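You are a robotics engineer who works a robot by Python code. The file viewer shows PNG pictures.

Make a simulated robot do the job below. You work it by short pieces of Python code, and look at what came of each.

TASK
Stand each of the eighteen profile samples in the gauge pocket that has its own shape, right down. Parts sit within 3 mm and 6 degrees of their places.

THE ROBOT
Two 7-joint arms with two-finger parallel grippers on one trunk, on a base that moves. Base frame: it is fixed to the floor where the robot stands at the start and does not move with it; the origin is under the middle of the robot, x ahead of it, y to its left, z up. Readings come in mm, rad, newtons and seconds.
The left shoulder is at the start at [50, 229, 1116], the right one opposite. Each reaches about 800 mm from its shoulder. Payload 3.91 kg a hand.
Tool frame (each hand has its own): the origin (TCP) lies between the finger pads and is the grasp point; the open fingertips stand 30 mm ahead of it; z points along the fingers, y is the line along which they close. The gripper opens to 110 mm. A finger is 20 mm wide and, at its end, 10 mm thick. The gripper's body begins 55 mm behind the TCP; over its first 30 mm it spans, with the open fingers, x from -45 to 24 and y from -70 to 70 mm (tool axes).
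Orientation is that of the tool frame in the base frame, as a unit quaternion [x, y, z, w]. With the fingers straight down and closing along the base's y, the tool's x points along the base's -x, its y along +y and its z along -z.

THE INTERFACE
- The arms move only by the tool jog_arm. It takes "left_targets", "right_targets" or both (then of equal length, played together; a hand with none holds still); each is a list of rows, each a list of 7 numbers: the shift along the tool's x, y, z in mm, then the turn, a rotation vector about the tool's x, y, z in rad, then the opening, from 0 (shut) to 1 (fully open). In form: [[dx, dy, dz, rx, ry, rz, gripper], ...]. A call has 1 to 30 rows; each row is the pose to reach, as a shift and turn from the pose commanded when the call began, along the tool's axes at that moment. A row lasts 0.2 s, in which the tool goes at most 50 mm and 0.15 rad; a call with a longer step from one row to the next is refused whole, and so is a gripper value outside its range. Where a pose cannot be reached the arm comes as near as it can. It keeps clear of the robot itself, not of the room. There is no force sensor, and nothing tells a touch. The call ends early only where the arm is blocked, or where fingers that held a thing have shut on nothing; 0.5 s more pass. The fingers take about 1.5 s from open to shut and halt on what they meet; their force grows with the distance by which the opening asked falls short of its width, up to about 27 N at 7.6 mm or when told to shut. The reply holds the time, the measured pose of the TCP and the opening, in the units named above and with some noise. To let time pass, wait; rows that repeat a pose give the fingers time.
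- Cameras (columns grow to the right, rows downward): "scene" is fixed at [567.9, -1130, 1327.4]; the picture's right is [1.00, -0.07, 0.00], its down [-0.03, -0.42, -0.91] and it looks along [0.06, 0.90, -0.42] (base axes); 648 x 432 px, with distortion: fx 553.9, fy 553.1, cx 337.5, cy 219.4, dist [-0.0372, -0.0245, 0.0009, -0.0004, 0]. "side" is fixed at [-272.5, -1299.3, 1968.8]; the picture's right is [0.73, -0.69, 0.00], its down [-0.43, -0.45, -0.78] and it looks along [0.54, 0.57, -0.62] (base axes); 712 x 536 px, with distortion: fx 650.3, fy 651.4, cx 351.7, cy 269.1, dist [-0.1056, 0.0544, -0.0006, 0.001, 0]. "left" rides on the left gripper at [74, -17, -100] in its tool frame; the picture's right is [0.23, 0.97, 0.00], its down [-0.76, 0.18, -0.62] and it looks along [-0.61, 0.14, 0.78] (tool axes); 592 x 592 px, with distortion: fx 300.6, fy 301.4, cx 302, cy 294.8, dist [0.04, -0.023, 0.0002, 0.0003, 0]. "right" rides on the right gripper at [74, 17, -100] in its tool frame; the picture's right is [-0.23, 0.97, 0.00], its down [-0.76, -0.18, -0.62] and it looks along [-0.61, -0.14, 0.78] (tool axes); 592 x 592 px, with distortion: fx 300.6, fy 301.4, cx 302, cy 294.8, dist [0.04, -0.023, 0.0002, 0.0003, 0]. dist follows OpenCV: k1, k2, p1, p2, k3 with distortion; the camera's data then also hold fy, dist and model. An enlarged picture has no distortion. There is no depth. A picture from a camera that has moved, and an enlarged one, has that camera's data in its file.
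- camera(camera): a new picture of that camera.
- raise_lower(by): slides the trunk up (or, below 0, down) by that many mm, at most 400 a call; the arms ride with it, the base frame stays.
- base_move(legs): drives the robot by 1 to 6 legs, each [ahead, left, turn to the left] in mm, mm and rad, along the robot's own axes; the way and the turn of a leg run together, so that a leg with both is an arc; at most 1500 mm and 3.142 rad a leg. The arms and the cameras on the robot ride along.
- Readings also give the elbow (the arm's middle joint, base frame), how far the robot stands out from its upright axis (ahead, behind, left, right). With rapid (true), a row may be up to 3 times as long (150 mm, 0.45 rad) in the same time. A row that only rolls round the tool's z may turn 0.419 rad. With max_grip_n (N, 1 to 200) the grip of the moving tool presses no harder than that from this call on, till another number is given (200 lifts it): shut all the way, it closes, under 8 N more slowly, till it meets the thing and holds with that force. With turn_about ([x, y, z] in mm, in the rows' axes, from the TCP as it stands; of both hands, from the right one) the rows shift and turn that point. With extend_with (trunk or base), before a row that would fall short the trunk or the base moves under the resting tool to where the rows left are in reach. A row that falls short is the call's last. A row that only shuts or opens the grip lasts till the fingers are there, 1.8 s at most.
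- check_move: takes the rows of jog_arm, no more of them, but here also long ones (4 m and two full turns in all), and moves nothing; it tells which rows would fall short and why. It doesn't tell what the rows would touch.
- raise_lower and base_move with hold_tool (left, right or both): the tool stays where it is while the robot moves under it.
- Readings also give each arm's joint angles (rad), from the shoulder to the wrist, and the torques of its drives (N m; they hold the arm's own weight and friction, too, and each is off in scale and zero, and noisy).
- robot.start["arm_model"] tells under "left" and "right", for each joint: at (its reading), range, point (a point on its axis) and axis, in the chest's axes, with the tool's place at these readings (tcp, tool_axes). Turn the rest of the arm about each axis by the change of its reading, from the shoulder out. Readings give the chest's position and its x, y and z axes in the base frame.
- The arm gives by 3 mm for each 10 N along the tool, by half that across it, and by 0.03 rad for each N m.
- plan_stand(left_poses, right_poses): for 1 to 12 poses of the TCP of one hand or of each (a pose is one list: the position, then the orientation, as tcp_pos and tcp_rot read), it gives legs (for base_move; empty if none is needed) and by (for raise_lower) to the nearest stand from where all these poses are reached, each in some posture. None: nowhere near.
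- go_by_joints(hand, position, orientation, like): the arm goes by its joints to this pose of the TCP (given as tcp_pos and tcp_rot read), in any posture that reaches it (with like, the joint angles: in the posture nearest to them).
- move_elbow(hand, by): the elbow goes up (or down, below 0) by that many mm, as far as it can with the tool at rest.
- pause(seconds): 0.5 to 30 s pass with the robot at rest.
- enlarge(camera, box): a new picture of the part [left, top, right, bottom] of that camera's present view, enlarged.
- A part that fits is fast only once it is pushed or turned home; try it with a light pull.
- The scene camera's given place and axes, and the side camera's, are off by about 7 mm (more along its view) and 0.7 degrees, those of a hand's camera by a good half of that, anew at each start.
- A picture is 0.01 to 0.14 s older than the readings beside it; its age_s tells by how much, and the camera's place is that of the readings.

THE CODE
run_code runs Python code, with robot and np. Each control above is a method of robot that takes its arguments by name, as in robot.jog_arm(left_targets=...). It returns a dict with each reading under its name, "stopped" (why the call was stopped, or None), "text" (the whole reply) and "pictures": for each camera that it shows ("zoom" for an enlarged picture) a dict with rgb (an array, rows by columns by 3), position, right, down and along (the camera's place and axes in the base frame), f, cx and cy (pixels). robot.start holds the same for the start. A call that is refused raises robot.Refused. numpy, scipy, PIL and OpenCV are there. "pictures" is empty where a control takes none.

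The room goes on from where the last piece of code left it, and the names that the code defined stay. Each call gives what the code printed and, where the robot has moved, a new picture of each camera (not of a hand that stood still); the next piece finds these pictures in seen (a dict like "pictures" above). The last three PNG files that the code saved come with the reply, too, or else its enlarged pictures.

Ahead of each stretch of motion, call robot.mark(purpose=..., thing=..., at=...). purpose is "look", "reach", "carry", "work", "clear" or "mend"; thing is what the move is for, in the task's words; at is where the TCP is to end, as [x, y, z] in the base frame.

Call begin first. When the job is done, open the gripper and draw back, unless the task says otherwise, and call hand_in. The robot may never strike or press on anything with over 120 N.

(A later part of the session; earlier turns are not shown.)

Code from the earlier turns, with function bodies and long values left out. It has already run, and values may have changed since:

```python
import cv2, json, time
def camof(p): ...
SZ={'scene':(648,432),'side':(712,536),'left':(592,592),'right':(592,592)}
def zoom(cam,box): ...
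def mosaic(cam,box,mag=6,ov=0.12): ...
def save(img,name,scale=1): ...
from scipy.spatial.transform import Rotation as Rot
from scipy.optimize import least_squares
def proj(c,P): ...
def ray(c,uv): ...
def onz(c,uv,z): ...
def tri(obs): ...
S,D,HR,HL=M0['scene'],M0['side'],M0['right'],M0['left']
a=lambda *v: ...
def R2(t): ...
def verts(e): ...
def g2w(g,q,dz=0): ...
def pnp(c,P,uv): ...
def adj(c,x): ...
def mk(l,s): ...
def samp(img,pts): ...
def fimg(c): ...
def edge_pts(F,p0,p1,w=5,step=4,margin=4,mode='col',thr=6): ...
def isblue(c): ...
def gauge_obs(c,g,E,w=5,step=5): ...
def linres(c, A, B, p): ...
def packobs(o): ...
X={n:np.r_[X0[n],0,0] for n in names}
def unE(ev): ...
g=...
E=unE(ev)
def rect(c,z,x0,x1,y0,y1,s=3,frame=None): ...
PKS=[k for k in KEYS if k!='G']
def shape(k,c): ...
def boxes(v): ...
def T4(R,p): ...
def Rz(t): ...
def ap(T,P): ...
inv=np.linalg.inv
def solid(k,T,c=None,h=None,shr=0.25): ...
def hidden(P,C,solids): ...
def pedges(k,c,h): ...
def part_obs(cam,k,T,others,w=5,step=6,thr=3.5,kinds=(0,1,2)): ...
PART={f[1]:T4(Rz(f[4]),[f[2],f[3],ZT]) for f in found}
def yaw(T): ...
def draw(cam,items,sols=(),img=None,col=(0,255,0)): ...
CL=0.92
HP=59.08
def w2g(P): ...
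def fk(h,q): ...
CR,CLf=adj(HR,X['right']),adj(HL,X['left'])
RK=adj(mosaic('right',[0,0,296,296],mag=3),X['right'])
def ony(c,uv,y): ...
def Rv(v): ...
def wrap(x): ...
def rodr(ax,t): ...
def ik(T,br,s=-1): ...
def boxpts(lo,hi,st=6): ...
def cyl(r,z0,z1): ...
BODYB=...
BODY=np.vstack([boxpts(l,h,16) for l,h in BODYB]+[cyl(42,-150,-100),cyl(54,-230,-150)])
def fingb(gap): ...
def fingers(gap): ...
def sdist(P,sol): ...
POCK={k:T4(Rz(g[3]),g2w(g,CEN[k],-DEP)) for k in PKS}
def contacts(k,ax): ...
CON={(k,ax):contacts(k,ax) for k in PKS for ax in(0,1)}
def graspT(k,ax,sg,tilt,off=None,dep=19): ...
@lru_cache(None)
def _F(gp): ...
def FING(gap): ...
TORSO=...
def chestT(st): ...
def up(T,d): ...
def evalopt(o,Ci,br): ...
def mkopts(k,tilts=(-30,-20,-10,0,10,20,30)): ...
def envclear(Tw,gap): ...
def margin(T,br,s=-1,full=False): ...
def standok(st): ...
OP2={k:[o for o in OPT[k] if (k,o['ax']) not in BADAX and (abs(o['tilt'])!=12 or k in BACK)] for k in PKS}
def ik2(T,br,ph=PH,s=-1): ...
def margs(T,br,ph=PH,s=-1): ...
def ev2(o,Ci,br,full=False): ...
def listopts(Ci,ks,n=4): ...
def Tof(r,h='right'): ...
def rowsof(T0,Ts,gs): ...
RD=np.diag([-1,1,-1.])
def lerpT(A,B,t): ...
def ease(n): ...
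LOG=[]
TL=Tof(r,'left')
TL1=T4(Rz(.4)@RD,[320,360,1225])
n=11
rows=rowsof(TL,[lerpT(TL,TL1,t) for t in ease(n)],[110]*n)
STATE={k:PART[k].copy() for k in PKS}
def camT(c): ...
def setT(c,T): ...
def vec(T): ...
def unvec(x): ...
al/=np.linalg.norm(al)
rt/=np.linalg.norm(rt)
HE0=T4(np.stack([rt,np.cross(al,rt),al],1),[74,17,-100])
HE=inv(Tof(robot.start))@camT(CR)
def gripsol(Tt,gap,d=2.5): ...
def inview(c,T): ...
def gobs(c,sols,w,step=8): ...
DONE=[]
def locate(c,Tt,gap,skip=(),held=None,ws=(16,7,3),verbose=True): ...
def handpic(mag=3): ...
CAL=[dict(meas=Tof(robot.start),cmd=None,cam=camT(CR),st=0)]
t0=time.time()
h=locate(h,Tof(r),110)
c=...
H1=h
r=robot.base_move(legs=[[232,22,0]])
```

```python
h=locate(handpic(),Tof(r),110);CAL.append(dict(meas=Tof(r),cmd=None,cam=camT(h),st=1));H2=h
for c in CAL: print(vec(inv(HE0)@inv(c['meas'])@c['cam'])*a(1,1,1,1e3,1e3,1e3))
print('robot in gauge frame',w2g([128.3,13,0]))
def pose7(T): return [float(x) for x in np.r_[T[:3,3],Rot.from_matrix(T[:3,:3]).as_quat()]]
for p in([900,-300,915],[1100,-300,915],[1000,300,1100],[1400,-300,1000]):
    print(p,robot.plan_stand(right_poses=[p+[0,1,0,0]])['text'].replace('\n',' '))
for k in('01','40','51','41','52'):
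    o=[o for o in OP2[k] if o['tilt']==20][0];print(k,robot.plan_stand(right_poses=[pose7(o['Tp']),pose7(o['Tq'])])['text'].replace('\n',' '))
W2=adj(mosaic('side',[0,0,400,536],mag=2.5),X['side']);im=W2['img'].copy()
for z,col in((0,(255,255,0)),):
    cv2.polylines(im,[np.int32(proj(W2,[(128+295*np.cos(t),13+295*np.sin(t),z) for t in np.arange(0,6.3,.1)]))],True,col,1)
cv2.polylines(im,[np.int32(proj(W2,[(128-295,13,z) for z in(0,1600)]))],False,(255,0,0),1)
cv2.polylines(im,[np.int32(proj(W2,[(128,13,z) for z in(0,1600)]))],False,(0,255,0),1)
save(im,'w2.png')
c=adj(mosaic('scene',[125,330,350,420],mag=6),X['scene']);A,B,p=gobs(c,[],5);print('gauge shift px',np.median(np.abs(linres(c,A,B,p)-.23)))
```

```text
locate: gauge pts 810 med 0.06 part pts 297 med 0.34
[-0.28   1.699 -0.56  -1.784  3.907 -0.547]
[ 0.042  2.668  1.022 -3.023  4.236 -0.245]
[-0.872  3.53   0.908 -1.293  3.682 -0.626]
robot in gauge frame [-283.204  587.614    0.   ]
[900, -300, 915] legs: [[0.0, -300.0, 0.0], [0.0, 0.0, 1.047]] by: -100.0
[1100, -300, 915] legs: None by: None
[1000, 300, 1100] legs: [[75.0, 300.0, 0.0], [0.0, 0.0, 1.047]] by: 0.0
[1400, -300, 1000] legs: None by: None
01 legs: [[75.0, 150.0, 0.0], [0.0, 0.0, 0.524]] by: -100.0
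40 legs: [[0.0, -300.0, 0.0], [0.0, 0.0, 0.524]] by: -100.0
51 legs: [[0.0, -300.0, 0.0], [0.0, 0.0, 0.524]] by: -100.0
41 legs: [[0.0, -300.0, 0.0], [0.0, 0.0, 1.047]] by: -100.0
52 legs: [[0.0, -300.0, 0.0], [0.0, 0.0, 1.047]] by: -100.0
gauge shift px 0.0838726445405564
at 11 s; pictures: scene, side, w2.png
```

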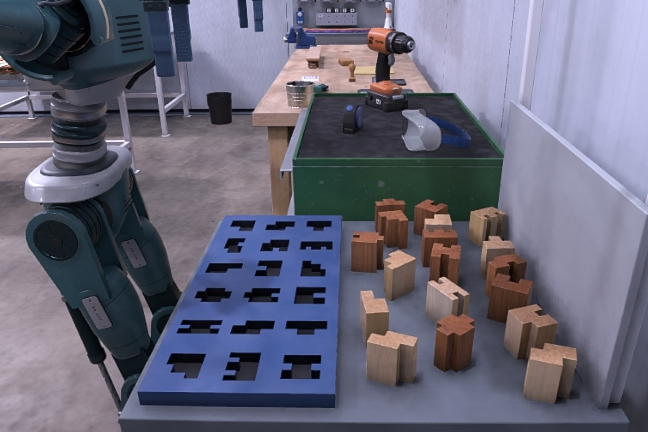

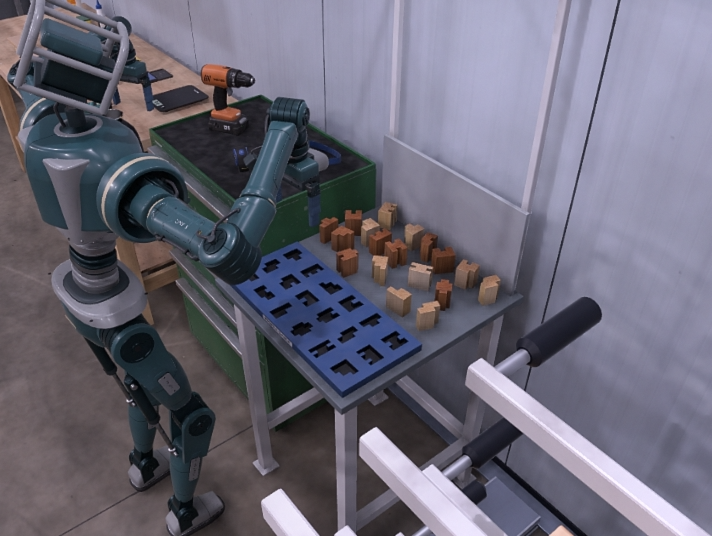

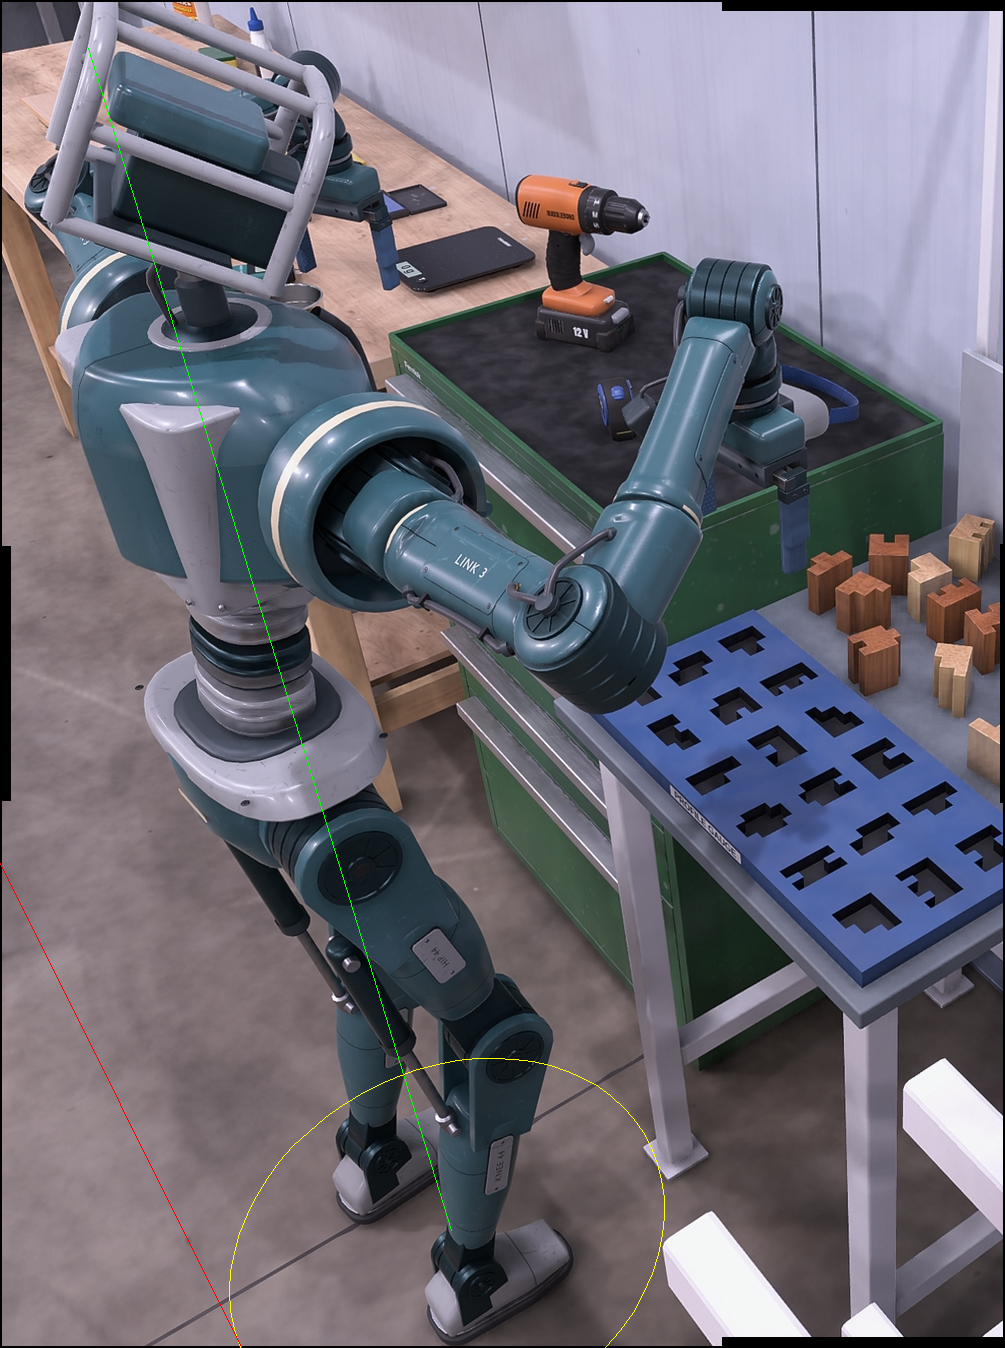

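```python
OBST=[(5,481,50,527),(5,4,50,50),(100,600,600,1280)]
def standroom(st): return min(np.hypot(max(b[0]-st[0],0,st[0]-b[2]),max(b[1]-st[1],0,st[1]-b[3])) for b in OBST)
PN=np.radians(np.arange(70,161,10))
t0=time.time();TAB=[];ST=[]
for v0 in(230,265,300,340,400,460,520,588,640,700,750):
  um=max(u for u in range(-330,-150,2) if standroom((u,v0))>=305) if v0!=588 else -283
  for u0 in(um,um-30):
    for hd in(5,15,25,35,45,55,65):
      for zc in(1200,1265):
        st=(u0,v0,hd,zc);Ci=inv(chestT(st));ST.append(st)
        TAB.append([max(ev2(o,Ci,-1) for o in OP2[k]) for k in PKS])
Tb=np.array(TAB);print(time.time()-t0,{k:(round(float(Tb[:,i].max()),2),ST[Tb[:,i].argmax()]) for i,k in enumerate(PKS) if Tb[:,i].max()<.4})
pm=np.maximum(Tb[:,None],Tb[None]); sc=pm.min(-1)+np.minimum(pm,.3).mean(-1)
for f in np.argsort(-sc.ravel())[:24:2]:
    i,j=divmod(f,len(ST));print(ST[i],ST[j],{k:round(float(m),2) for k,m in zip(PKS,pm[i,j]) if m<.25})
print(' '*26,'    '.join(PKS))
for st,ms in zip(ST,Tb):
    if st[:2]==(-283,588) or (st[1] in(265,300) and st[2] in(15,25,35)): print(str(st).ljust(24),' '.join('%5.2f'%m for m in ms))
```

```text
18.672305822372437 {'01': (0.4, (-236, 750, 45, 1265)), '02': (0.36, (-300, 520, 35, 1265)), '10': (0.29, (-272, 300, 15, 1265)), '12': (0.39, (-300, 520, 5, 1265)), '31': (0.25, (-212, 265, 15, 1265)), '40': (0.29, (-242, 230, 35, 1200)), '41': (0.35, (-212, 265, 35, 1265))}
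(-242, 230, 35, 1265) (-248, 700, 35, 1265) {'11': 0.23, '12': 0.2, '20': 0.18, '31': 0.2, '50': 0.25, '52': 0.21}
(-242, 230, 35, 1265) (-283, 588, 35, 1265) {'01': 0.18, '10': 0.25, '12': 0.22, '20': 0.18, '31': 0.2, '50': 0.25, '52': 0.19}
(-283, 588, 45, 1265) (-242, 230, 35, 1265) {'01': 0.21, '10': 0.24, '12': 0.2, '20': 0.18, '31': 0.2, '50': 0.25, '52': 0.17}
(-248, 700, 35, 1265) (-212, 265, 25, 1265) {'11': 0.22, '20': 0.16, '31': 0.18, '40': 0.25, '52': 0.21}
(-212, 265, 25, 1265) (-283, 588, 35, 1265) {'01': 0.18, '10': 0.25, '20': 0.16, '31': 0.18, '40': 0.25, '52': 0.19}
(-212, 265, 25, 1265) (-283, 588, 45, 1265) {'01': 0.21, '10': 0.24, '20': 0.16, '31': 0.18, '40': 0.25, '52': 0.17}
(-206, 750, 25, 1265) (-212, 265, 25, 1265) {'11': 0.22, '20': 0.16, '31': 0.18, '40': 0.25, '52': 0.15}
(-242, 230, 35, 1265) (-206, 750, 25, 1265) {'11': 0.23, '12': 0.24, '20': 0.18, '31': 0.2, '50': 0.25, '52': 0.15}
(-212, 265, 25, 1265) (-280, 640, 35, 1265) {'01': 0.23, '20': 0.16, '31': 0.18, '40': 0.25, '52': 0.14}
(-272, 230, 35, 1200) (-248, 700, 35, 1265) {'11': 0.22, '12': 0.2, '20': 0.16, '31': 0.21, '40': 0.25, '41': 0.2, '50': 0.19, '52': 0.21}
(-248, 700, 35, 1265) (-242, 300, 25, 1265) {'11': 0.22, '20': 0.15, '31': 0.19, '40': 0.2, '41': 0.19, '52': 0.21}
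(-280, 640, 45, 1265) (-212, 265, 25, 1265) {'00': 0.24, '20': 0.16, '31': 0.18, '40': 0.25, '52': 0.14}
                           00    01    02    10    11    12    20    21    22    30    31    32    40    41    42    50    51    52
(-212, 265, 15, 1200)    -0.20 -1.00  0.28  0.05  0.31  0.12  0.19  0.43 -1.00  0.37  0.24  0.57  0.20  0.17  0.51  0.06  0.33 -1.00
(-212, 265, 15, 1265)    -0.09 -1.00  0.33  0.13  0.38  0.01  0.28  0.50 -1.00  0.39  0.25  0.59  0.04  0.14  0.35 -1.00  0.31 -1.00
(-212, 265, 25, 1200)    -0.26 -1.00  0.16 -0.09  0.17  0.25  0.05  0.28  0.07  0.25  0.22  0.50  0.26  0.30  0.58  0.46  0.49  0.31
(-212, 265, 25, 1265)    -0.14 -1.00  0.22  0.00  0.22  0.33  0.16  0.35  0.14  0.32  0.18  0.50  0.25  0.29  0.59  0.29  0.51  0.14
(-212, 265, 35, 1200)    -0.15 -0.19  0.05 -0.21  0.04  0.08 -0.05  0.14  0.09  0.12  0.07  0.41  0.13  0.28  0.54  0.68  0.27  0.59
(-212, 265, 35, 1265)    -0.05 -0.09  0.18 -0.10  0.12  0.17  0.04  0.21  0.02  0.22  0.14  0.46  0.20  0.35  0.63  0.62  0.37  0.52
(-242, 265, 15, 1200)    -0.11 -1.00  0.32  0.15  0.42 -1.00  0.28  0.51 -1.00  0.43  0.14  0.59 -1.00  0.05  0.27 -1.00  0.26 -1.00
(-242, 265, 15, 1265)    -0.20 -1.00  0.18  0.22  0.48 -1.00  0.35  0.57 -1.00  0.50 -1.00  0.60 -1.00  0.02  0.11 -1.00  0.09 -1.00
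(-242, 265, 25, 1200)    -0.18 -1.00  0.16  0.01  0.21  0.28  0.13  0.38  0.07  0.33  0.20  0.53  0.23  0.20  0.58  0.23  0.52  0.04
(-242, 265, 25, 1265)    -0.08 -1.00  0.22  0.09  0.26  0.20  0.21  0.45 -1.00  0.39  0.22  0.59  0.14  0.19  0.50  0.07  0.42 -1.00
(-242, 265, 35, 1200)    -0.20 -1.00  0.11 -0.11  0.10  0.16 -0.00  0.23  0.02  0.18  0.15  0.42  0.17  0.32  0.54  0.54  0.30  0.43
(-242, 265, 35, 1265)    -0.10 -1.00  0.23 -0.02  0.19  0.16  0.08  0.28  0.10  0.25  0.21  0.49  0.24  0.32  0.59  0.45  0.41  0.26
(-242, 300, 15, 1200)    -0.06 -1.00  0.26  0.12  0.35  0.22  0.22  0.46 -1.00  0.39  0.23  0.57  0.02  0.08  0.45  0.03  0.24 -1.00
(-242, 300, 15, 1265)     0.03 -1.00  0.28  0.19  0.38  0.07  0.29  0.55 -1.00  0.45  0.08  0.59 -1.00  0.06  0.28 -1.00  0.08 -1.00
(-242, 300, 25, 1200)    -0.11 -1.00  0.18 -0.01  0.09  0.19  0.07  0.33  0.10  0.23  0.12  0.50  0.14  0.22  0.58  0.40  0.47  0.18
(-242, 300, 25, 1265)    -0.02 -1.00  0.29  0.07  0.17  0.28  0.15  0.39  0.11  0.31  0.19  0.52  0.20  0.19  0.56  0.27  0.39  0.02
(-242, 300, 35, 1200)    -0.06 -0.16  0.02 -0.12  0.06  0.15 -0.06  0.16  0.12  0.10  0.06  0.39  0.06  0.31  0.50  0.63  0.29  0.55
(-242, 300, 35, 1265)    -0.02 -1.00  0.16 -0.02  0.21  0.22  0.03  0.24  0.05  0.19  0.13  0.44  0.13  0.34  0.59  0.51  0.39  0.38
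(-272, 300, 15, 1200)     0.03 -1.00  0.16  0.22  0.37  0.03  0.32  0.48 -1.00  0.45 -1.00  0.57 -1.00 -1.00  0.19 -1.00 -1.00 -1.00
(-272, 300, 15, 1265)    -0.11 -1.00  0.00  0.29  0.43 -1.00  0.38  0.52 -1.00  0.48 -1.00  0.56 -1.00 -1.00  0.03 -1.00 -1.00 -1.00
(-272, 300, 25, 1200)    -0.03 -1.00  0.16  0.09  0.12  0.23  0.17  0.38  0.03  0.32  0.18  0.51  0.11  0.11  0.55  0.19  0.27 -1.00
(-272, 300, 25, 1265)     0.06 -1.00  0.22  0.17  0.21  0.25  0.24  0.41 -1.00  0.39  0.17  0.59 -1.00  0.09  0.42  0.03  0.11 -1.00
(-272, 300, 35, 1200)    -0.05 -1.00  0.08 -0.02  0.07  0.18  0.03  0.14  0.06  0.17  0.14  0.42  0.11  0.23  0.51  0.41  0.30  0.28
(-272, 300, 35, 1265)     0.04 -1.00  0.23  0.07  0.17  0.13  0.11  0.23  0.14  0.24  0.15  0.46  0.12  0.21  0.56  0.38  0.36  0.11
(-283, 588, 5, 1200)      0.31 -1.00 -1.00  0.07  0.38  0.27 -1.00  0.25  0.09  0.21 -1.00  0.38 -1.00 -1.00  0.39  0.15 -1.00 -1.00
(-283, 588, 5, 1265)      0.44 -1.00 -1.00 -1.00  0.42  0.37 -1.00  0.30 -1.00  0.26 -1.00  0.45 -1.00 -1.00  0.22  0.09 -1.00 -1.00
(-283, 588, 15, 1200)     0.27 -1.00  0.04  0.23  0.28  0.14  0.15  0.20  0.36  0.11 -1.00  0.28 -1.00 -1.00  0.42  0.05 -1.00 -1.00
(-283, 588, 15, 1265)     0.34 -1.00 -1.00  0.23  0.42  0.25  0.06  0.31  0.31  0.12 -1.00  0.32 -1.00 -1.00  0.50  0.09 -1.00 -1.00
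(-283, 588, 25, 1200)     0.16  0.09  0.30  0.17  0.24  0.11  0.06  0.04  0.26  0.06  0.13  0.20 -1.00 -1.00  0.26  0.19 -1.00  0.14
(-283, 588, 25, 1265)     0.29 -1.00  0.18  0.26  0.31  0.27  0.15  0.17  0.41  0.16 -1.00  0.29 -1.00 -1.00  0.26  0.20 -1.00 -1.00
(-283, 588, 35, 1200)     0.15  0.04  0.26  0.13  0.15  0.10  0.01  0.04  0.26  0.02  0.07  0.13 -0.11 -1.00  0.20  0.06 -1.00  0.12
(-283, 588, 35, 1265)     0.29  0.18  0.32  0.25  0.29  0.22  0.08  0.14  0.32  0.09  0.16  0.20 -1.00 -1.00  0.34  0.14 -1.00  0.19
(-283, 588, 45, 1200)     0.16  0.08  0.22  0.12  0.15 -0.00  0.02 -0.02  0.16 -0.02 -0.00  0.05 -0.10 -1.00  0.12 -0.04 -1.00  0.11
(-283, 588, 45, 1265)     0.28  0.21  0.31  0.24  0.29  0.13  0.06  0.09  0.30  0.06  0.08  0.18 -0.01 -1.00  0.21  0.05 -1.00  0.17
(-283, 588, 55, 1200)     0.15  0.08  0.19 -0.02  0.16  0.02 -0.01 -0.02  0.15 -0.02 -0.03  0.03 -0.05 -1.00  0.06 -0.10 -1.00  0.02
(-283, 588, 55, 1265)     0.24  0.22  0.32  0.12  0.29  0.14  0.05  0.07  0.30 -0.08  0.06  0.17 -0.23 -1.00  0.16 -0.01 -1.00  0.13
(-283, 588, 65, 1200)     0.11  0.13  0.16 -0.02  0.17  0.01 -0.23 -0.03  0.17 -0.18 -0.05  0.03 -1.00 -1.00  0.02 -0.16 -1.00 -0.10
(-283, 588, 65, 1265)     0.23  0.26  0.29  0.04  0.25  0.11 -0.30  0.12  0.31 -0.09  0.05  0.18 -1.00 -1.00  0.13 -0.07 -1.00  0.02
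at 11 s; pictures: none, as the robot has not moved
```

```python
PN=np.radians(np.arange(50,181,10))
for st in((-283,588,5.2,1265),(-285,612,35,1265),(-215,255,28,1265)):
    print(st,standroom(st),chestT(st)[:3,3]);listopts(inv(chestT(st)),PKS)
```

```text
(-283, 588, 5.2, 1265) 294.3891981714003 [ 128.538   13.366 1265.   ]
00  [3: 0.29 a0 s-1 t0 f0 ph90-130 q7 -1.2>-1.5] [1: 0.29 a0 s+1 t0 f0 ph90-130 q7 1.9>1.6] [7: 0.28 a1 s+1 t20 f0 ph100-170 q7 0.4>-0.2] [2: 0.24 a0 s-1 t-20 f0 ph90-130 q7 -1.1>-1.3]
01 
02 
10 
11  [11: 0.28 a1 s-1 t20 f1 ph90-180 q7 0.3>0.2] [0: 0.20 a1 s+1 t-20 f0 ph60-110 q7 -2.7>0.2] [1: 0.14 a1 s+1 t-20 f1 ph90-180 q7 -2.8>-2.8] [10: 0.10 a1 s-1 t20 f0 ph60-110 q7 0.4>-2.9]
12  [0: 0.28 a1 s+1 t-20 f0 ph50-110 q7 -2.2>0.1] [1: 0.16 a1 s+1 t0 f0 ph60-140 q7 -2.7>0.3] [4: 0.12 a1 s-1 t0 f0 ph60-110 q7 0.5>-2.9]
20 
21  [11: 0.28 a1 s-1 t20 f0 ph60-110 q7 1.2>-2.6] [6: 0.28 a1 s+1 t-20 f0 ph60-110 q7 -1.9>0.5] [10: 0.25 a1 s-1 t0 f0 ph70-130 q7 0.7>-2.6] [7: 0.25 a1 s+1 t0 f0 ph70-130 q7 -2.5>0.5]
22 
30  [11: 0.24 a1 s-1 t20 f0 ph70-110 q7 1.9>-2.3] [6: 0.24 a1 s+1 t-20 f0 ph70-110 q7 -1.3>0.9] [1: 0.20 a0 s+1 t0 f0 ph70-120 q7 -0.1>2.5] [10: 0.19 a1 s-1 t0 f0 ph80-120 q7 1.5>-2.2]
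31 
32  [11: 0.28 a1 s-1 t20 f0 ph50-110 q7 1.5>-2.5] [6: 0.28 a1 s+1 t-20 f0 ph50-110 q7 -1.6>0.6] [3: 0.28 a0 s-1 t-20 f0 ph50-110 q7 2.6>-0.6] [2: 0.28 a0 s+1 t20 f0 ph50-110 q7 -0.5>2.5]
40 
41 
42  [9: 0.21 a1 s-1 t20 f0 ph50-120 q7 0.4>-2.5] [6: 0.21 a1 s+1 t-20 f0 ph50-120 q7 -2.7>0.7]
50  [3: 0.08 a0 s-1 t20 f0 ph60-150 q7 0.5>-0.0] [0: 0.08 a0 s+1 t-20 f0 ph90-150 q7 -2.6>2.9]
51 
52 
(-285, 612, 35, 1265) 302.2002647252315 [ 128.724   37.448 1265.   ]
00  [7: 0.28 a1 s+1 t20 f0 ph110-160 q7 0.3>-0.6] [8: 0.16 a1 s-1 t-20 f0 ph110-140 q7 -2.8>2.5] [9: 0.13 a1 s-1 t0 f0 ph110-140 q7 -2.8>2.7] [6: 0.13 a1 s+1 t0 f0 ph110-140 q7 0.3>-0.5]
01  [1: 0.18 a0 s+1 t20 f0 ph110-180 q7 -0.3>1.4]
02  [11: 0.26 a1 s-1 t20 f1 ph110-180 q7 1.9>-0.5] [1: 0.26 a1 s+1 t-20 f1 ph110-180 q7 -1.2>2.7] [9: 0.23 a1 s-1 t0 f1 ph100-160 q7 1.9>-0.4] [2: 0.23 a1 s+1 t0 f0 ph100-160 q7 -1.3>-0.4]
10  [11: 0.23 a1 s-1 t20 f1 ph110-150 q7 1.0>-0.5] [1: 0.23 a1 s+1 t-20 f1 ph110-150 q7 -2.1>2.7] [9: 0.05 a1 s-1 t0 f1 ph110-130 q7 0.8>-0.2] [8: 0.05 a1 s-1 t0 f0 ph110-130 q7 0.8>2.9]
11  [11: 0.28 a1 s-1 t20 f1 ph110-160 q7 -0.0>-0.3] [9: 0.06 a1 s-1 t0 f1 ph110-130 q7 -0.1>-0.1]
12  [1: 0.21 a1 s+1 t0 f0 ph100-140 q7 -2.5>-0.1] [2: 0.12 a1 s+1 t20 f0 ph110-140 q7 -2.7>-0.1] [0: 0.05 a1 s+1 t-20 f0 ph90-110 q7 -2.2>-0.0] [4: 0.03 a1 s-1 t0 f0 ph130-140 q7 0.5>2.9]
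20  [6: 0.07 a0 s-1 t-20 f0 ph110-120 q7 -2.5>-1.5] [4: 0.07 a0 s+1 t20 f0 ph110-120 q7 0.7>1.7] [7: 0.06 a0 s-1 t-20 f1 ph110-120 q7 -2.5>1.4] [5: 0.06 a0 s+1 t20 f1 ph110-120 q7 0.7>-1.7]
21  [7: 0.14 a1 s+1 t0 f0 ph110-130 q7 -2.6>0.1] [4: 0.14 a0 s-1 t0 f0 ph110-130 q7 2.2>-1.5] [1: 0.14 a0 s+1 t0 f0 ph110-130 q7 -1.0>1.7] [5: 0.12 a0 s-1 t20 f0 ph110-130 q7 2.3>-1.6]
22  [7: 0.28 a1 s+1 t20 f0 ph110-170 q7 -0.4>0.0] [3: 0.20 a0 s-1 t0 f0 ph100-130 q7 -1.9>-1.3] [1: 0.20 a0 s+1 t0 f0 ph100-130 q7 1.2>1.8] [6: 0.20 a1 s+1 t0 f0 ph100-130 q7 -0.3>0.2]
30  [5: 0.07 a0 s-1 t20 f0 ph110-130 q7 2.8>-1.4] [0: 0.07 a0 s+1 t-20 f0 ph110-130 q7 -0.4>1.7] [10: 0.04 a1 s-1 t0 f0 ph110-120 q7 1.3>-2.8] [7: 0.04 a1 s+1 t0 f0 ph110-120 q7 -1.8>0.4]
31  [3: 0.04 a0 s-1 t20 f0 ph110-130 q7 0.4>-1.4] [0: 0.04 a0 s+1 t-20 f0 ph110-130 q7 -2.8>1.8]
32  [8: 0.21 a1 s+1 t20 f0 ph110-170 q7 -2.4>0.4] [4: 0.18 a0 s-1 t0 f0 ph100-130 q7 2.7>-1.1] [1: 0.18 a0 s+1 t0 f0 ph100-130 q7 -0.5>2.0] [10: 0.17 a1 s-1 t0 f0 ph100-130 q7 1.1>-2.6]
40 
41 
42  [8: 0.30 a1 s-1 t0 f0 ph90-130 q7 0.3>-2.3] [4: 0.30 a0 s-1 t0 f0 ph90-130 q7 1.9>-0.7] [1: 0.30 a0 s+1 t0 f0 ph90-130 q7 -1.3>2.4] [5: 0.28 a0 s-1 t20 f0 ph100-140 q7 2.0>-1.0]
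50  [9: 0.12 a1 s-1 t20 f0 ph90-110 q7 -1.4>-1.8] [4: 0.12 a1 s+1 t-20 f0 ph90-110 q7 1.8>1.3]
51 
52  [1: 0.13 a1 s-1 t20 f0 ph70-110 q7 0.1>-2.1]
(-215, 255, 28, 1265) 300.70749907509787 [ 166.044 -324.43  1265.   ]
00 
01 
02  [9: 0.20 a1 s-1 t0 f1 ph90-120 q7 2.8>1.1] [8: 0.20 a1 s-1 t0 f0 ph90-120 q7 2.8>-2.1] [3: 0.20 a1 s+1 t0 f1 ph90-120 q7 -0.4>-2.1] [2: 0.20 a1 s+1 t0 f0 ph90-120 q7 -0.4>1.1]
10 
11  [10: 0.20 a1 s-1 t20 f0 ph70-120 q7 1.5>-1.8] [7: 0.20 a1 s-1 t-20 f1 ph70-120 q7 1.0>1.4] [5: 0.20 a1 s+1 t20 f1 ph70-120 q7 -2.1>-1.8] [0: 0.20 a1 s+1 t-20 f0 ph70-120 q7 -1.7>1.4]
12  [5: 0.27 a1 s-1 t20 f0 ph70-120 q7 1.3>-1.9] [0: 0.27 a1 s+1 t-20 f0 ph70-120 q7 -1.8>1.2]
20  [11: 0.14 a0 s-1 t20 f1 ph50-100 q7 -2.0>-2.3] [4: 0.14 a0 s+1 t20 f0 ph50-100 q7 2.1>-2.3] [17: 0.10 a1 s+1 t20 f1 ph60-130 q7 0.3>-1.2]
21  [11: 0.28 a1 s-1 t20 f0 ph60-120 q7 2.1>-1.6] [6: 0.28 a1 s+1 t-20 f0 ph60-120 q7 -1.1>1.6] [2: 0.28 a0 s+1 t20 f0 ph50-100 q7 0.1>-2.6] [10: 0.11 a1 s-1 t0 f0 ph60-120 q7 1.6>-1.0]
22  [7: 0.12 a1 s+1 t20 f0 ph60-130 q7 0.2>2.2] [8: 0.03 a1 s-1 t-20 f0 ph60-100 q7 -2.9>-1.1]
30  [6: 0.28 a1 s+1 t-20 f0 ph50-120 q7 -0.2>2.0] [3: 0.26 a0 s-1 t-20 f0 ph60-110 q7 -1.5>0.7] [2: 0.26 a0 s+1 t20 f0 ph60-110 q7 1.6>-2.4] [1: 0.20 a0 s+1 t0 f0 ph60-120 q7 1.2>-2.2]
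31  [1: 0.23 a0 s-1 t0 f0 ph50-120 q7 1.1>0.6] [2: 0.16 a0 s-1 t12 f0 ph50-140 q7 1.4>0.7] [3: 0.11 a0 s-1 t20 f0 ph60-160 q7 1.6>0.6] [0: 0.11 a0 s+1 t-20 f0 ph60-160 q7 -1.6>-2.5]
32  [10: 0.30 a1 s-1 t0 f0 ph50-130 q7 2.1>-1.3] [7: 0.30 a1 s+1 t0 f0 ph50-130 q7 -1.0>1.8] [4: 0.30 a0 s-1 t0 f0 ph50-130 q7 -2.6>0.2] [11: 0.28 a1 s-1 t20 f0 ph50-130 q7 2.4>-1.7]
40  [1: 0.23 a0 s-1 t20 f0 ph50-170 q7 0.6>1.2] [0: 0.22 a0 s-1 t12 f0 ph50-140 q7 0.3>1.1]
41  [0: 0.29 a0 s+1 t12 f0 ph50-110 q7 0.3>-2.7] [1: 0.25 a0 s+1 t20 f0 ph50-110 q7 0.4>-2.7]
42  [9: 0.28 a1 s-1 t20 f0 ph50-130 q7 1.4>-1.7] [6: 0.28 a1 s+1 t-20 f0 ph50-130 q7 -1.7>1.5] [3: 0.28 a0 s-1 t-20 f0 ph50-110 q7 2.4>0.2] [4: 0.25 a0 s-1 t0 f0 ph50-130 q7 2.5>0.2]
50  [3: 0.28 a0 s-1 t20 f0 ph50-160 q7 1.4>1.0] [0: 0.28 a0 s+1 t-20 f0 ph50-150 q7 -1.8>-2.1] [9: 0.27 a1 s-1 t20 f0 ph50-140 q7 -0.8>-1.4] [4: 0.27 a1 s+1 t-20 f0 ph50-140 q7 2.4>1.7]
51  [1: 0.29 a1 s-1 t12 f1 ph50-130 q7 0.8>2.1] [0: 0.29 a1 s-1 t12 f0 ph50-140 q7 0.8>-1.3] [3: 0.28 a1 s-1 t20 f1 ph50-120 q7 1.0>2.2] [2: 0.28 a1 s-1 t20 f0 ph50-140 q7 1.0>-1.5]
52  [1: 0.17 a1 s-1 t20 f0 ph50-150 q7 0.9>-1.9]
at 11 s; pictures: none, as the robot has not moved
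```

```python
def chestOf(r): return T4(np.array(r['chest axes']).T,r['chest position'])
def phiOf(r):
    T,p,_=fk('right',r['right_joint angles']);w=p[5]-p[1];w/=np.linalg.norm(w);e=p[3]-p[1];e-=w*(e@w);n=a(0,0,1)-w*w[2]
    return np.degrees(np.arctan2(np.cross(n,e)@w,n@e))%360
CH=chestOf(r);o=OP2['00'][3];print(o['ax'],o['sg'],o['tilt'],o['Tp'],phiOf(r))
Tg=o['Tp'].copy();Tg[:3,3]=[660,-235,1060]
m,Q,el=margs(inv(CH)@Tg,-1,np.radians([110]));print(m,Q,el)
robot.mark(purpose='reach',thing='stepped profile sample (brown)',at=Tg[:3,3].tolist())
p7=pose7(Tg)
r=robot.go_by_joints(hand='right',position=p7[:3],orientation=p7[3:],like=[float(x) for x in Q[0]]);LOG.append(r);print(r['text'],phiOf(r))
CMD=Tg.copy()
```

```text
0 -1 0 [[   0.143   -0.99     0.     731.648]
 [  -0.99    -0.143    0.    -177.32 ]
 [   0.       0.      -1.     906.88 ]
 [   0.       0.       0.       1.   ]] 103.61448052212579
[0.227] [[ 1.242  0.699 -1.107  1.455  1.288 -1.78  -1.046]] [[ 288.462 -414.694  -71.789]]
t: 16.7
left_tcp_pos: [448.6, 373.8, 1226.1]
left_tcp_rot: [-0.197, 0.98, 0.0, 0.002]
left_finger_gap: 110.0
left_joint angles: [2.054, 1.435, -1.545, 2.112, -1.241, 1.962, -2.004]
left_joint torques: [6.02, -3.63, 4.68, -1.3, 0.03, -0.07, 0.0]
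left_elbow: [231.6, 546.3, 1295.6]
right_tcp_pos: [659.5, -234.8, 1059.6]
right_tcp_rot: [0.755, -0.655, 0.0, 0.0]
right_finger_gap: 110.0
right_joint angles: [1.232, 0.693, -1.094, 1.452, 1.278, -1.785, -1.047]
right_joint torques: [17.38, 0.5, 5.29, 0.7, -0.12, -0.08, 0.1]
right_elbow: [416.2, -401.4, 1191.2]
trunk travel left (down, up): [-486.0, 17.0]
robot x, y, heading: [128.1, 14.1, 0.0]
stands out: [603.0, 295.0, 596.0, 486.0]
chest position: [128.2, 12.3, 1264.8]
chest axes: [[1.0, 0.0, 0.0001], [0.0, 1.0, 0.0001], [-0.0001, -0.0001, 1.0]] 110.60081545246175
at 17 s; pictures: scene, right, side
```

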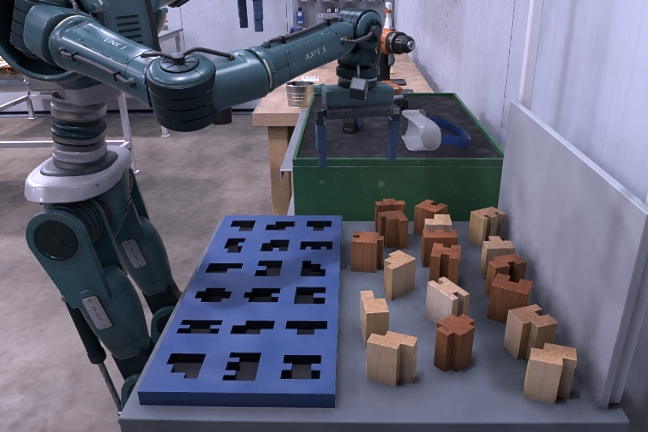

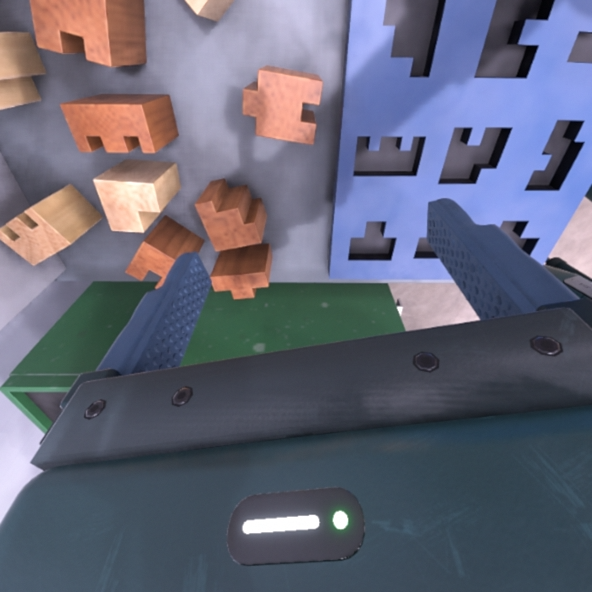

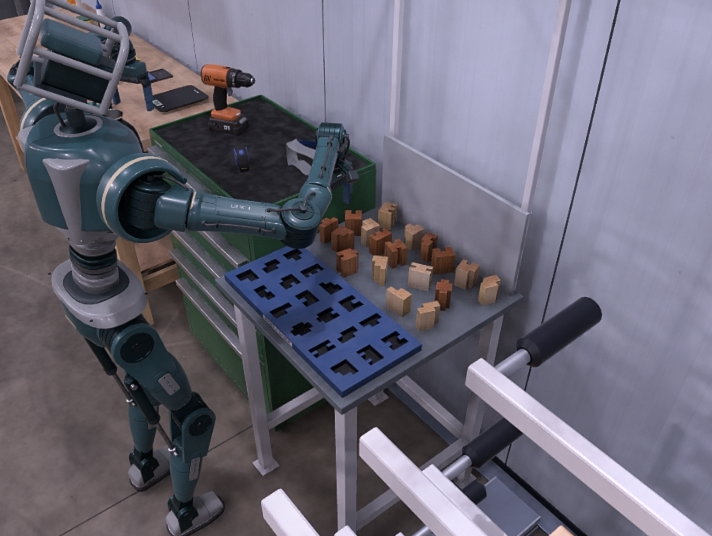

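```python
h=locate(handpic(),Tof(r),110,ws=(24,10,5,3));CAL.append(dict(meas=Tof(r),cmd=CMD.copy(),cam=camT(h),st=1));H3=h
K6=a(1,1,1,1e3,1e3,1e3)
for c in CAL: print(vec(inv(HE0)@inv(c['meas'])@c['cam'])*K6)
PC=a(600,-350,900)
def Wof(x): return T4(np.eye(3),PC)@unvec(x)@T4(np.eye(3),-PC)
def calib(verbose=True):
    global HE,WB
    def res(x):
        r=[vec(inv(Wof(x[6:12])@c['meas'])@c['cam']@inv(HE0@unvec(x[:6])))/a(.8,.8,.8,.0015,.0015,.0015) for c in CAL]
        return np.concatenate(r+[x[:6]/a(2.5,2.5,2.5,.005,.005,.005),x[6:12]/a(5,5,5,.0005,.0005,.005)])
    s=least_squares(res,np.zeros(12),x_scale=[1,1,1,.001,.001,.001]*2);HE=HE0@unvec(s.x[:6]);WB=Wof(s.x[6:])
    if verbose: print('HE',s.x[:6]*K6,HE[:3,3],'W',s.x[6:]*K6,'rms',s.fun[:-12].reshape(-1,6).std(0))
calib()
def drawbox(im,c,T,bs,col=(0,255,0)):
    for lo,hi in bs:
        P=np.array([[x,y,z] for x in(lo[0],hi[0]) for y in(lo[1],hi[1]) for z in(lo[2],hi[2])]);u=np.int32(np.round(proj(c,ap(T,P))*16))
        for i in range(8):
            for b in(1,2,4):
                if not i&b: cv2.line(im,tuple(u[i]),tuple(u[i|b]),col,1,cv2.LINE_AA,4)
    return im
RAW={n:adj(camof(robot.start['pictures'][n]),X[n]) for n in('scene','side')}
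def look(n,P,tiles=1):
    c=RAW[n];u=proj(c,P);W,H=SZ[n];d=robot.start['pictures'][n]['dist'];xy=(u-(c['cx'],c['cy']))/c['f'];r2=xy@xy
    u=xy*(1+d[0]*r2+d[1]*r2*r2)*c['f']+(c['cx'],c['cy'])
    w,hh=np.ceil(W/6)*tiles,np.ceil(H/6)*tiles
    x0=np.clip(u[0]-w/2,0,W-w);y0=np.clip(u[1]-hh/2,0,H-hh)
    m=mosaic(n,[int(x0),int(y0),int(x0)+int(w),int(y0)+int(hh)]);fimg(m);return adj(m,X[n])
Tt=camT(h)@inv(HE)
c=look('scene',Tt[:3,3]);FB=[fingb(110)[i] for i in(0,3)];C3=c
save(drawbox(c['img'].copy(),c,Tt,FB),'a.png',2);save(drawbox(h['img'].copy(),h,Tt,FB)[500:,300:1700],'b.png')
```

```text
locate: gauge pts 552 med 0.10 part pts 815 med 0.57
[-0.28   1.699 -0.56  -1.784  3.907 -0.547]
[ 0.042  2.668  1.022 -3.023  4.236 -0.245]
[-0.872  3.53   0.908 -1.293  3.682 -0.626]
[-5.462  4.328  2.705 -5.549  4.593 -0.967]
HE [-3.872  1.202  0.694 -3.063  3.463 -0.366] [  73.536   12.918 -100.206] W [1.575 3.567 0.834 0.32  0.308 0.5  ] rms [1.015 0.586 0.348 0.166 0.924 0.228]
at 17 s; pictures: a.png, b.png
```

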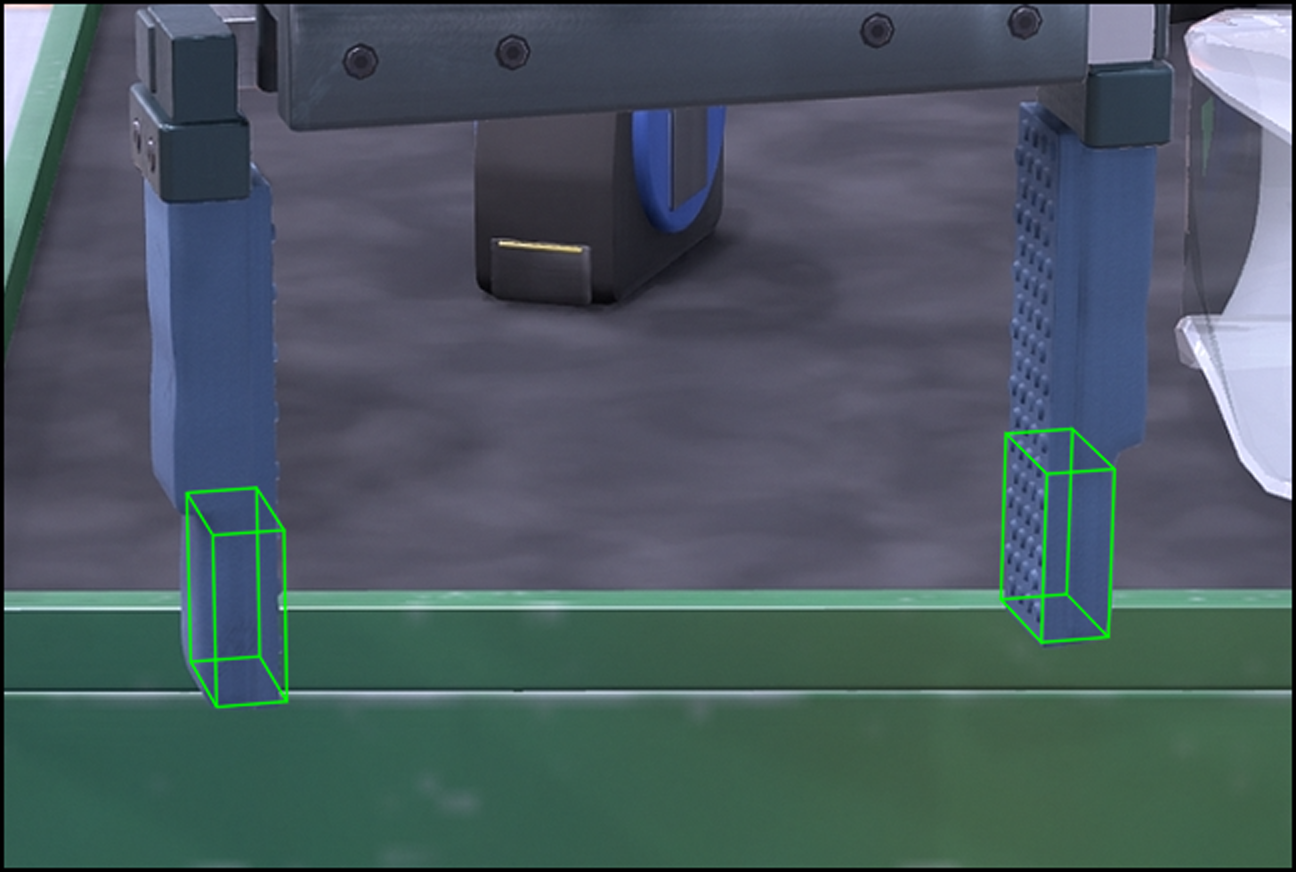

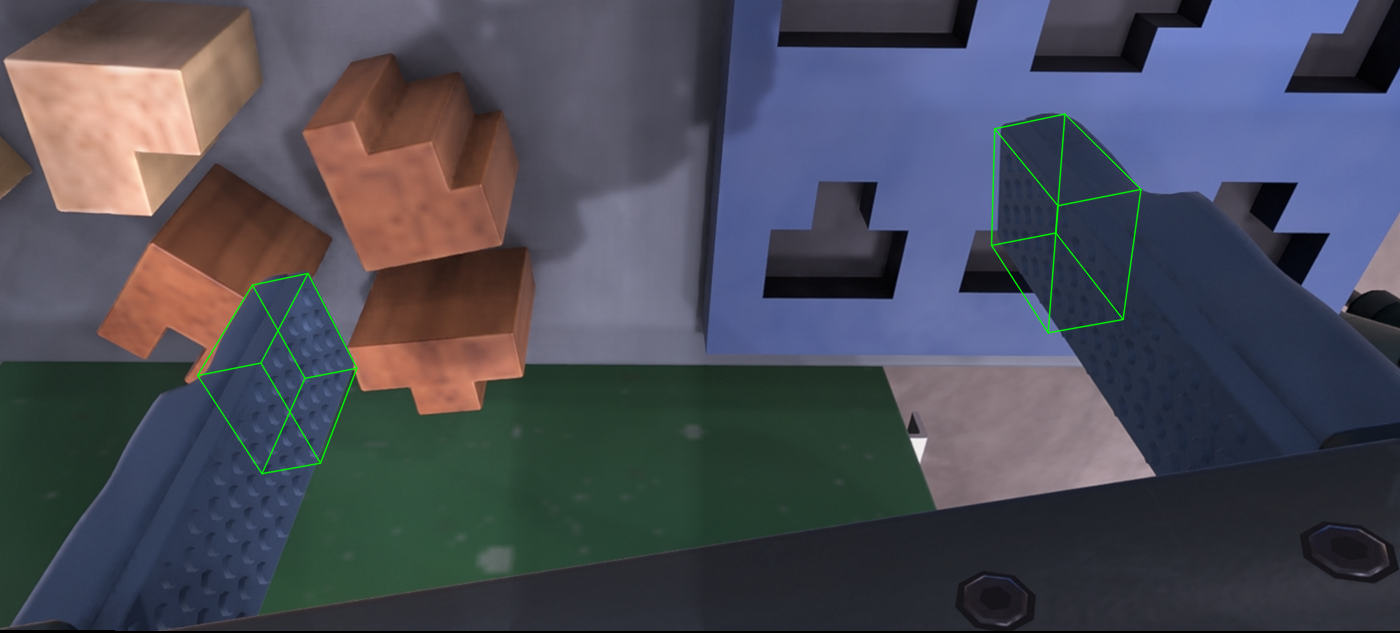

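```python
def tyaw(T): return np.arctan2(T[1,1],T[0,1])
def arc(T0,T1,z0,z1,turn=None,rise=16,n=240):
    """up from T0 to height z0, over, and down from z1 to T1; dense poses and the share of the crossing"""
    d=wrap(tyaw(T1)-tyaw(T0)) if turn is None else turn
    p0,p1=T0[:3,3],T1[:3,3];z0=max(z0,p0[2]);z1=max(z1,p1[2])
    R1=T4(Rz(-d)@T1[:3,:3],p1);out=[];ss=[]
    for z in np.arange(p0[2],z0,1.): out.append(T4(T0[:3,:3],[p0[0],p0[1],z]));ss.append(0)
    r0=rise*4/3 if z0>p0[2] else 0
    B=np.array([[p0[0],p0[1],z0],[p0[0],p0[1],z0+r0],[p1[0],p1[1],z1+rise*4/3],[p1[0],p1[1],z1]])
    for t in np.linspace(0,1,n):
        b=a((1-t)**3,3*t*(1-t)**2,3*t*t*(1-t),t**3);s=b[2]+b[3]
        out.append(T4(Rz(s*d)@lerpT(T0,R1,s)[:3,:3],b@B));ss.append(s)
    for z in np.linspace(z1,p1[2],int(z1-p1[2])+2)[1:]: out.append(T4(T1[:3,:3],[p1[0],p1[1],z]));ss.append(1)
    return out,np.array(ss)
def timeit(Ts,v=44,w=.142,e0=.35,e1=.22):
    d=np.array([vec(inv(A)@B) for A,B in zip(Ts[:-1],Ts[1:])]);dl=np.linalg.norm(d[:,:3],axis=1)
    P=np.array([T[:3,3] for T in Ts]);u=np.diff(P,axis=0)/np.maximum(dl,1e-9)[:,None]
    bend=np.r_[0,np.linalg.norm(np.diff(u,axis=0),axis=1)];bend[bend>.9]=0
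    c=np.maximum(np.maximum(dl/v,np.linalg.norm(d[:,3:],axis=1)/w),bend/1.0);s=np.r_[0,np.cumsum(c)];L=s[-1]
    sm=(s[1:]+s[:-1])/2;sp=np.minimum(1,np.minimum(np.sqrt(e0**2+.7*sm),np.sqrt(e1**2+.45*(L-sm))))
    t=np.r_[0,np.cumsum(c/sp+1e-9)];n=int(np.ceil(t[-1]))
    return np.interp(np.arange(1,n+1)*t[-1]/n,t,np.arange(len(Ts)))
def at(Ts,f): i=min(int(f),len(Ts)-2);return lerpT(Ts[i],Ts[i+1],f-i)
GAP=110.
def mkrows(Ts,gaps):
    rows=rowsof(CMD,Ts,gaps);prev=np.zeros(3)
    for q in rows:
        v=np.array(q[3:6]);n=np.linalg.norm(v)
        if n>1 and np.linalg.norm(v-v/n*2*np.pi-prev)<np.linalg.norm(v-prev): v=v-v/n*2*np.pi
        q[3:6]=[float(x) for x in v];prev=v
    return rows
def jog(Ts,gaps,check=True,**kw):
    global CMD,GAP,r
    assert len(Ts)<=30,len(Ts)
    rows=mkrows(Ts,gaps)
    if check:
        c=robot.check_move(right_targets=rows)['text']
        if not c.startswith('every'): raise RuntimeError(c)
    r=robot.jog_arm(right_targets=rows,**kw);LOG.append({k:v for k,v in r.items() if k!='pictures'});CMD=Ts[-1].copy();GAP=gaps[-1]
    print('t',r['t'],'rows',len(rows),'gap',r['right_finger_gap'],'meas-cmd',(vec(inv(CMD)@Tof(r))*K6).round(1),'q',np.round(r['right_joint angles'],2),'phi %.0f'%phiOf(r),'chest',r['chest position'])
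    if r['stopped'] or 'short' in r['text']: print(r['text']);raise RuntimeError('stopped')
    return r
def partpts(k):
    b=boxes(shape(k,.65));return np.vstack([boxpts((x0,y0,0),(x1,y1,HP),7) for x0,y0,x1,y1 in b])
def clearance(Tw,gaps,held=None,skip=()):
    best=(99,);sol={q:solid(q,STATE[q],c=.65,shr=0) for q in PKS if q not in skip}
    for j,(T,gp) in enumerate(zip(Tw,gaps)):
        P=np.vstack([FING(gp),BODY]+([ap(held[1],partpts(held[0]))] if held else []));P=ap(T,P)
        best=min(best,(round(float(envclear(T,gp)),1),j,'panel/cabinet'),(round(float(sdist(ap(inv(chestOf(r)),P),TORSO)),1),j,'torso'))
        if held: best=min(best,(round(float(557-w2g(P)[:,0].max()),1),j,'panel-part'))
        P=P[P[:,2]<935]
        for q,s in sol.items():
            if len(P) and np.linalg.norm(STATE[q][:2,3]-T[:2,3])<170: best=min(best,(round(float(sdist(P,s)),1),j,q))
    return best
def predict(Ts,phi=None):
    Ci=inv(chestOf(r));phi=phiOf(r) if phi is None else phi
    Q=np.array([margs(Ci@T,-1,np.radians([phi]))[1][0] for T in Ts]);return Q
def pickturn(T1):
    d=wrap(tyaw(T1)-tyaw(CMD));q0=r['right_joint angles'][6];best=None
    for dd in(d,d-2*np.pi*np.sign(d)):
        Ts,_=arc(CMD,T1,0,0,dd,n=30);Q=predict(Ts);Q=Q[np.abs(Q).sum(1)>0];q=np.unwrap(Q[:,6]);q+=q0-q[0]
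        sc=max(np.abs(q).max(),2.8)+.01*abs(dd)
        if best is None or sc<best[0]: best=(sc,dd,q[-1])
    return best[1]
def tipz(T,gp=60): return ap(T,FING(gp))[:,2].min()
def plan_reach(k,Gt,gap,turn=None):
    T1=inv(WB)@STATE[k]@Gt;turn=pickturn(T1) if turn is None else turn
    D_,ss=arc(CMD,T1,CMD[2,3]+922-tipz(CMD),T1[2,3]+920-tipz(T1),turn,rise=18)
    f=timeit(D_);Ts=[at(D_,x) for x in f];s=np.interp(f,np.arange(len(ss)),ss)
    gaps=[GAP if x<1e-3 else gap for x in s]
    print('reach',k,'turn %.0f'%np.degrees(turn),'rows',len(Ts),'clear',clearance([WB@T for T in Ts],gaps),'others',clearance([WB@T for T in Ts],gaps,skip=[k]+DONE[-1:]))
    return Ts,gaps
k='00';Gt=graspT(k,0,-1,0);wd=CON[k,0][4]
Ts,gaps=plan_reach(k,Gt,wd+16);print(np.array([T[:3,3] for T in Ts]).round())
print(robot.check_move(right_targets=mkrows(Ts,gaps))['text'])
Tq=inv(WB)@POCK[k]@Gt
print(robot.check_move(right_targets=mkrows([up(Ts[-1],50),Ts[-1],up(Ts[-1],85),up(Tq,80),Tq],[60]*5))['text'])
```

```text
reach 00 turn -0 rows 7 clear (8.0, 5, '00') others (14.8, 6, '22')
[[ 672. -226. 1045.]
 [ 690. -212. 1021.]
 [ 711. -196.  991.]
 [ 728. -183.  960.]
 [ 730. -181.  940.]
 [ 730. -181.  919.]
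 [ 730. -181.  906.]]
every row is in reach
every row is in reach
at 17 s; pictures: scene, side
```

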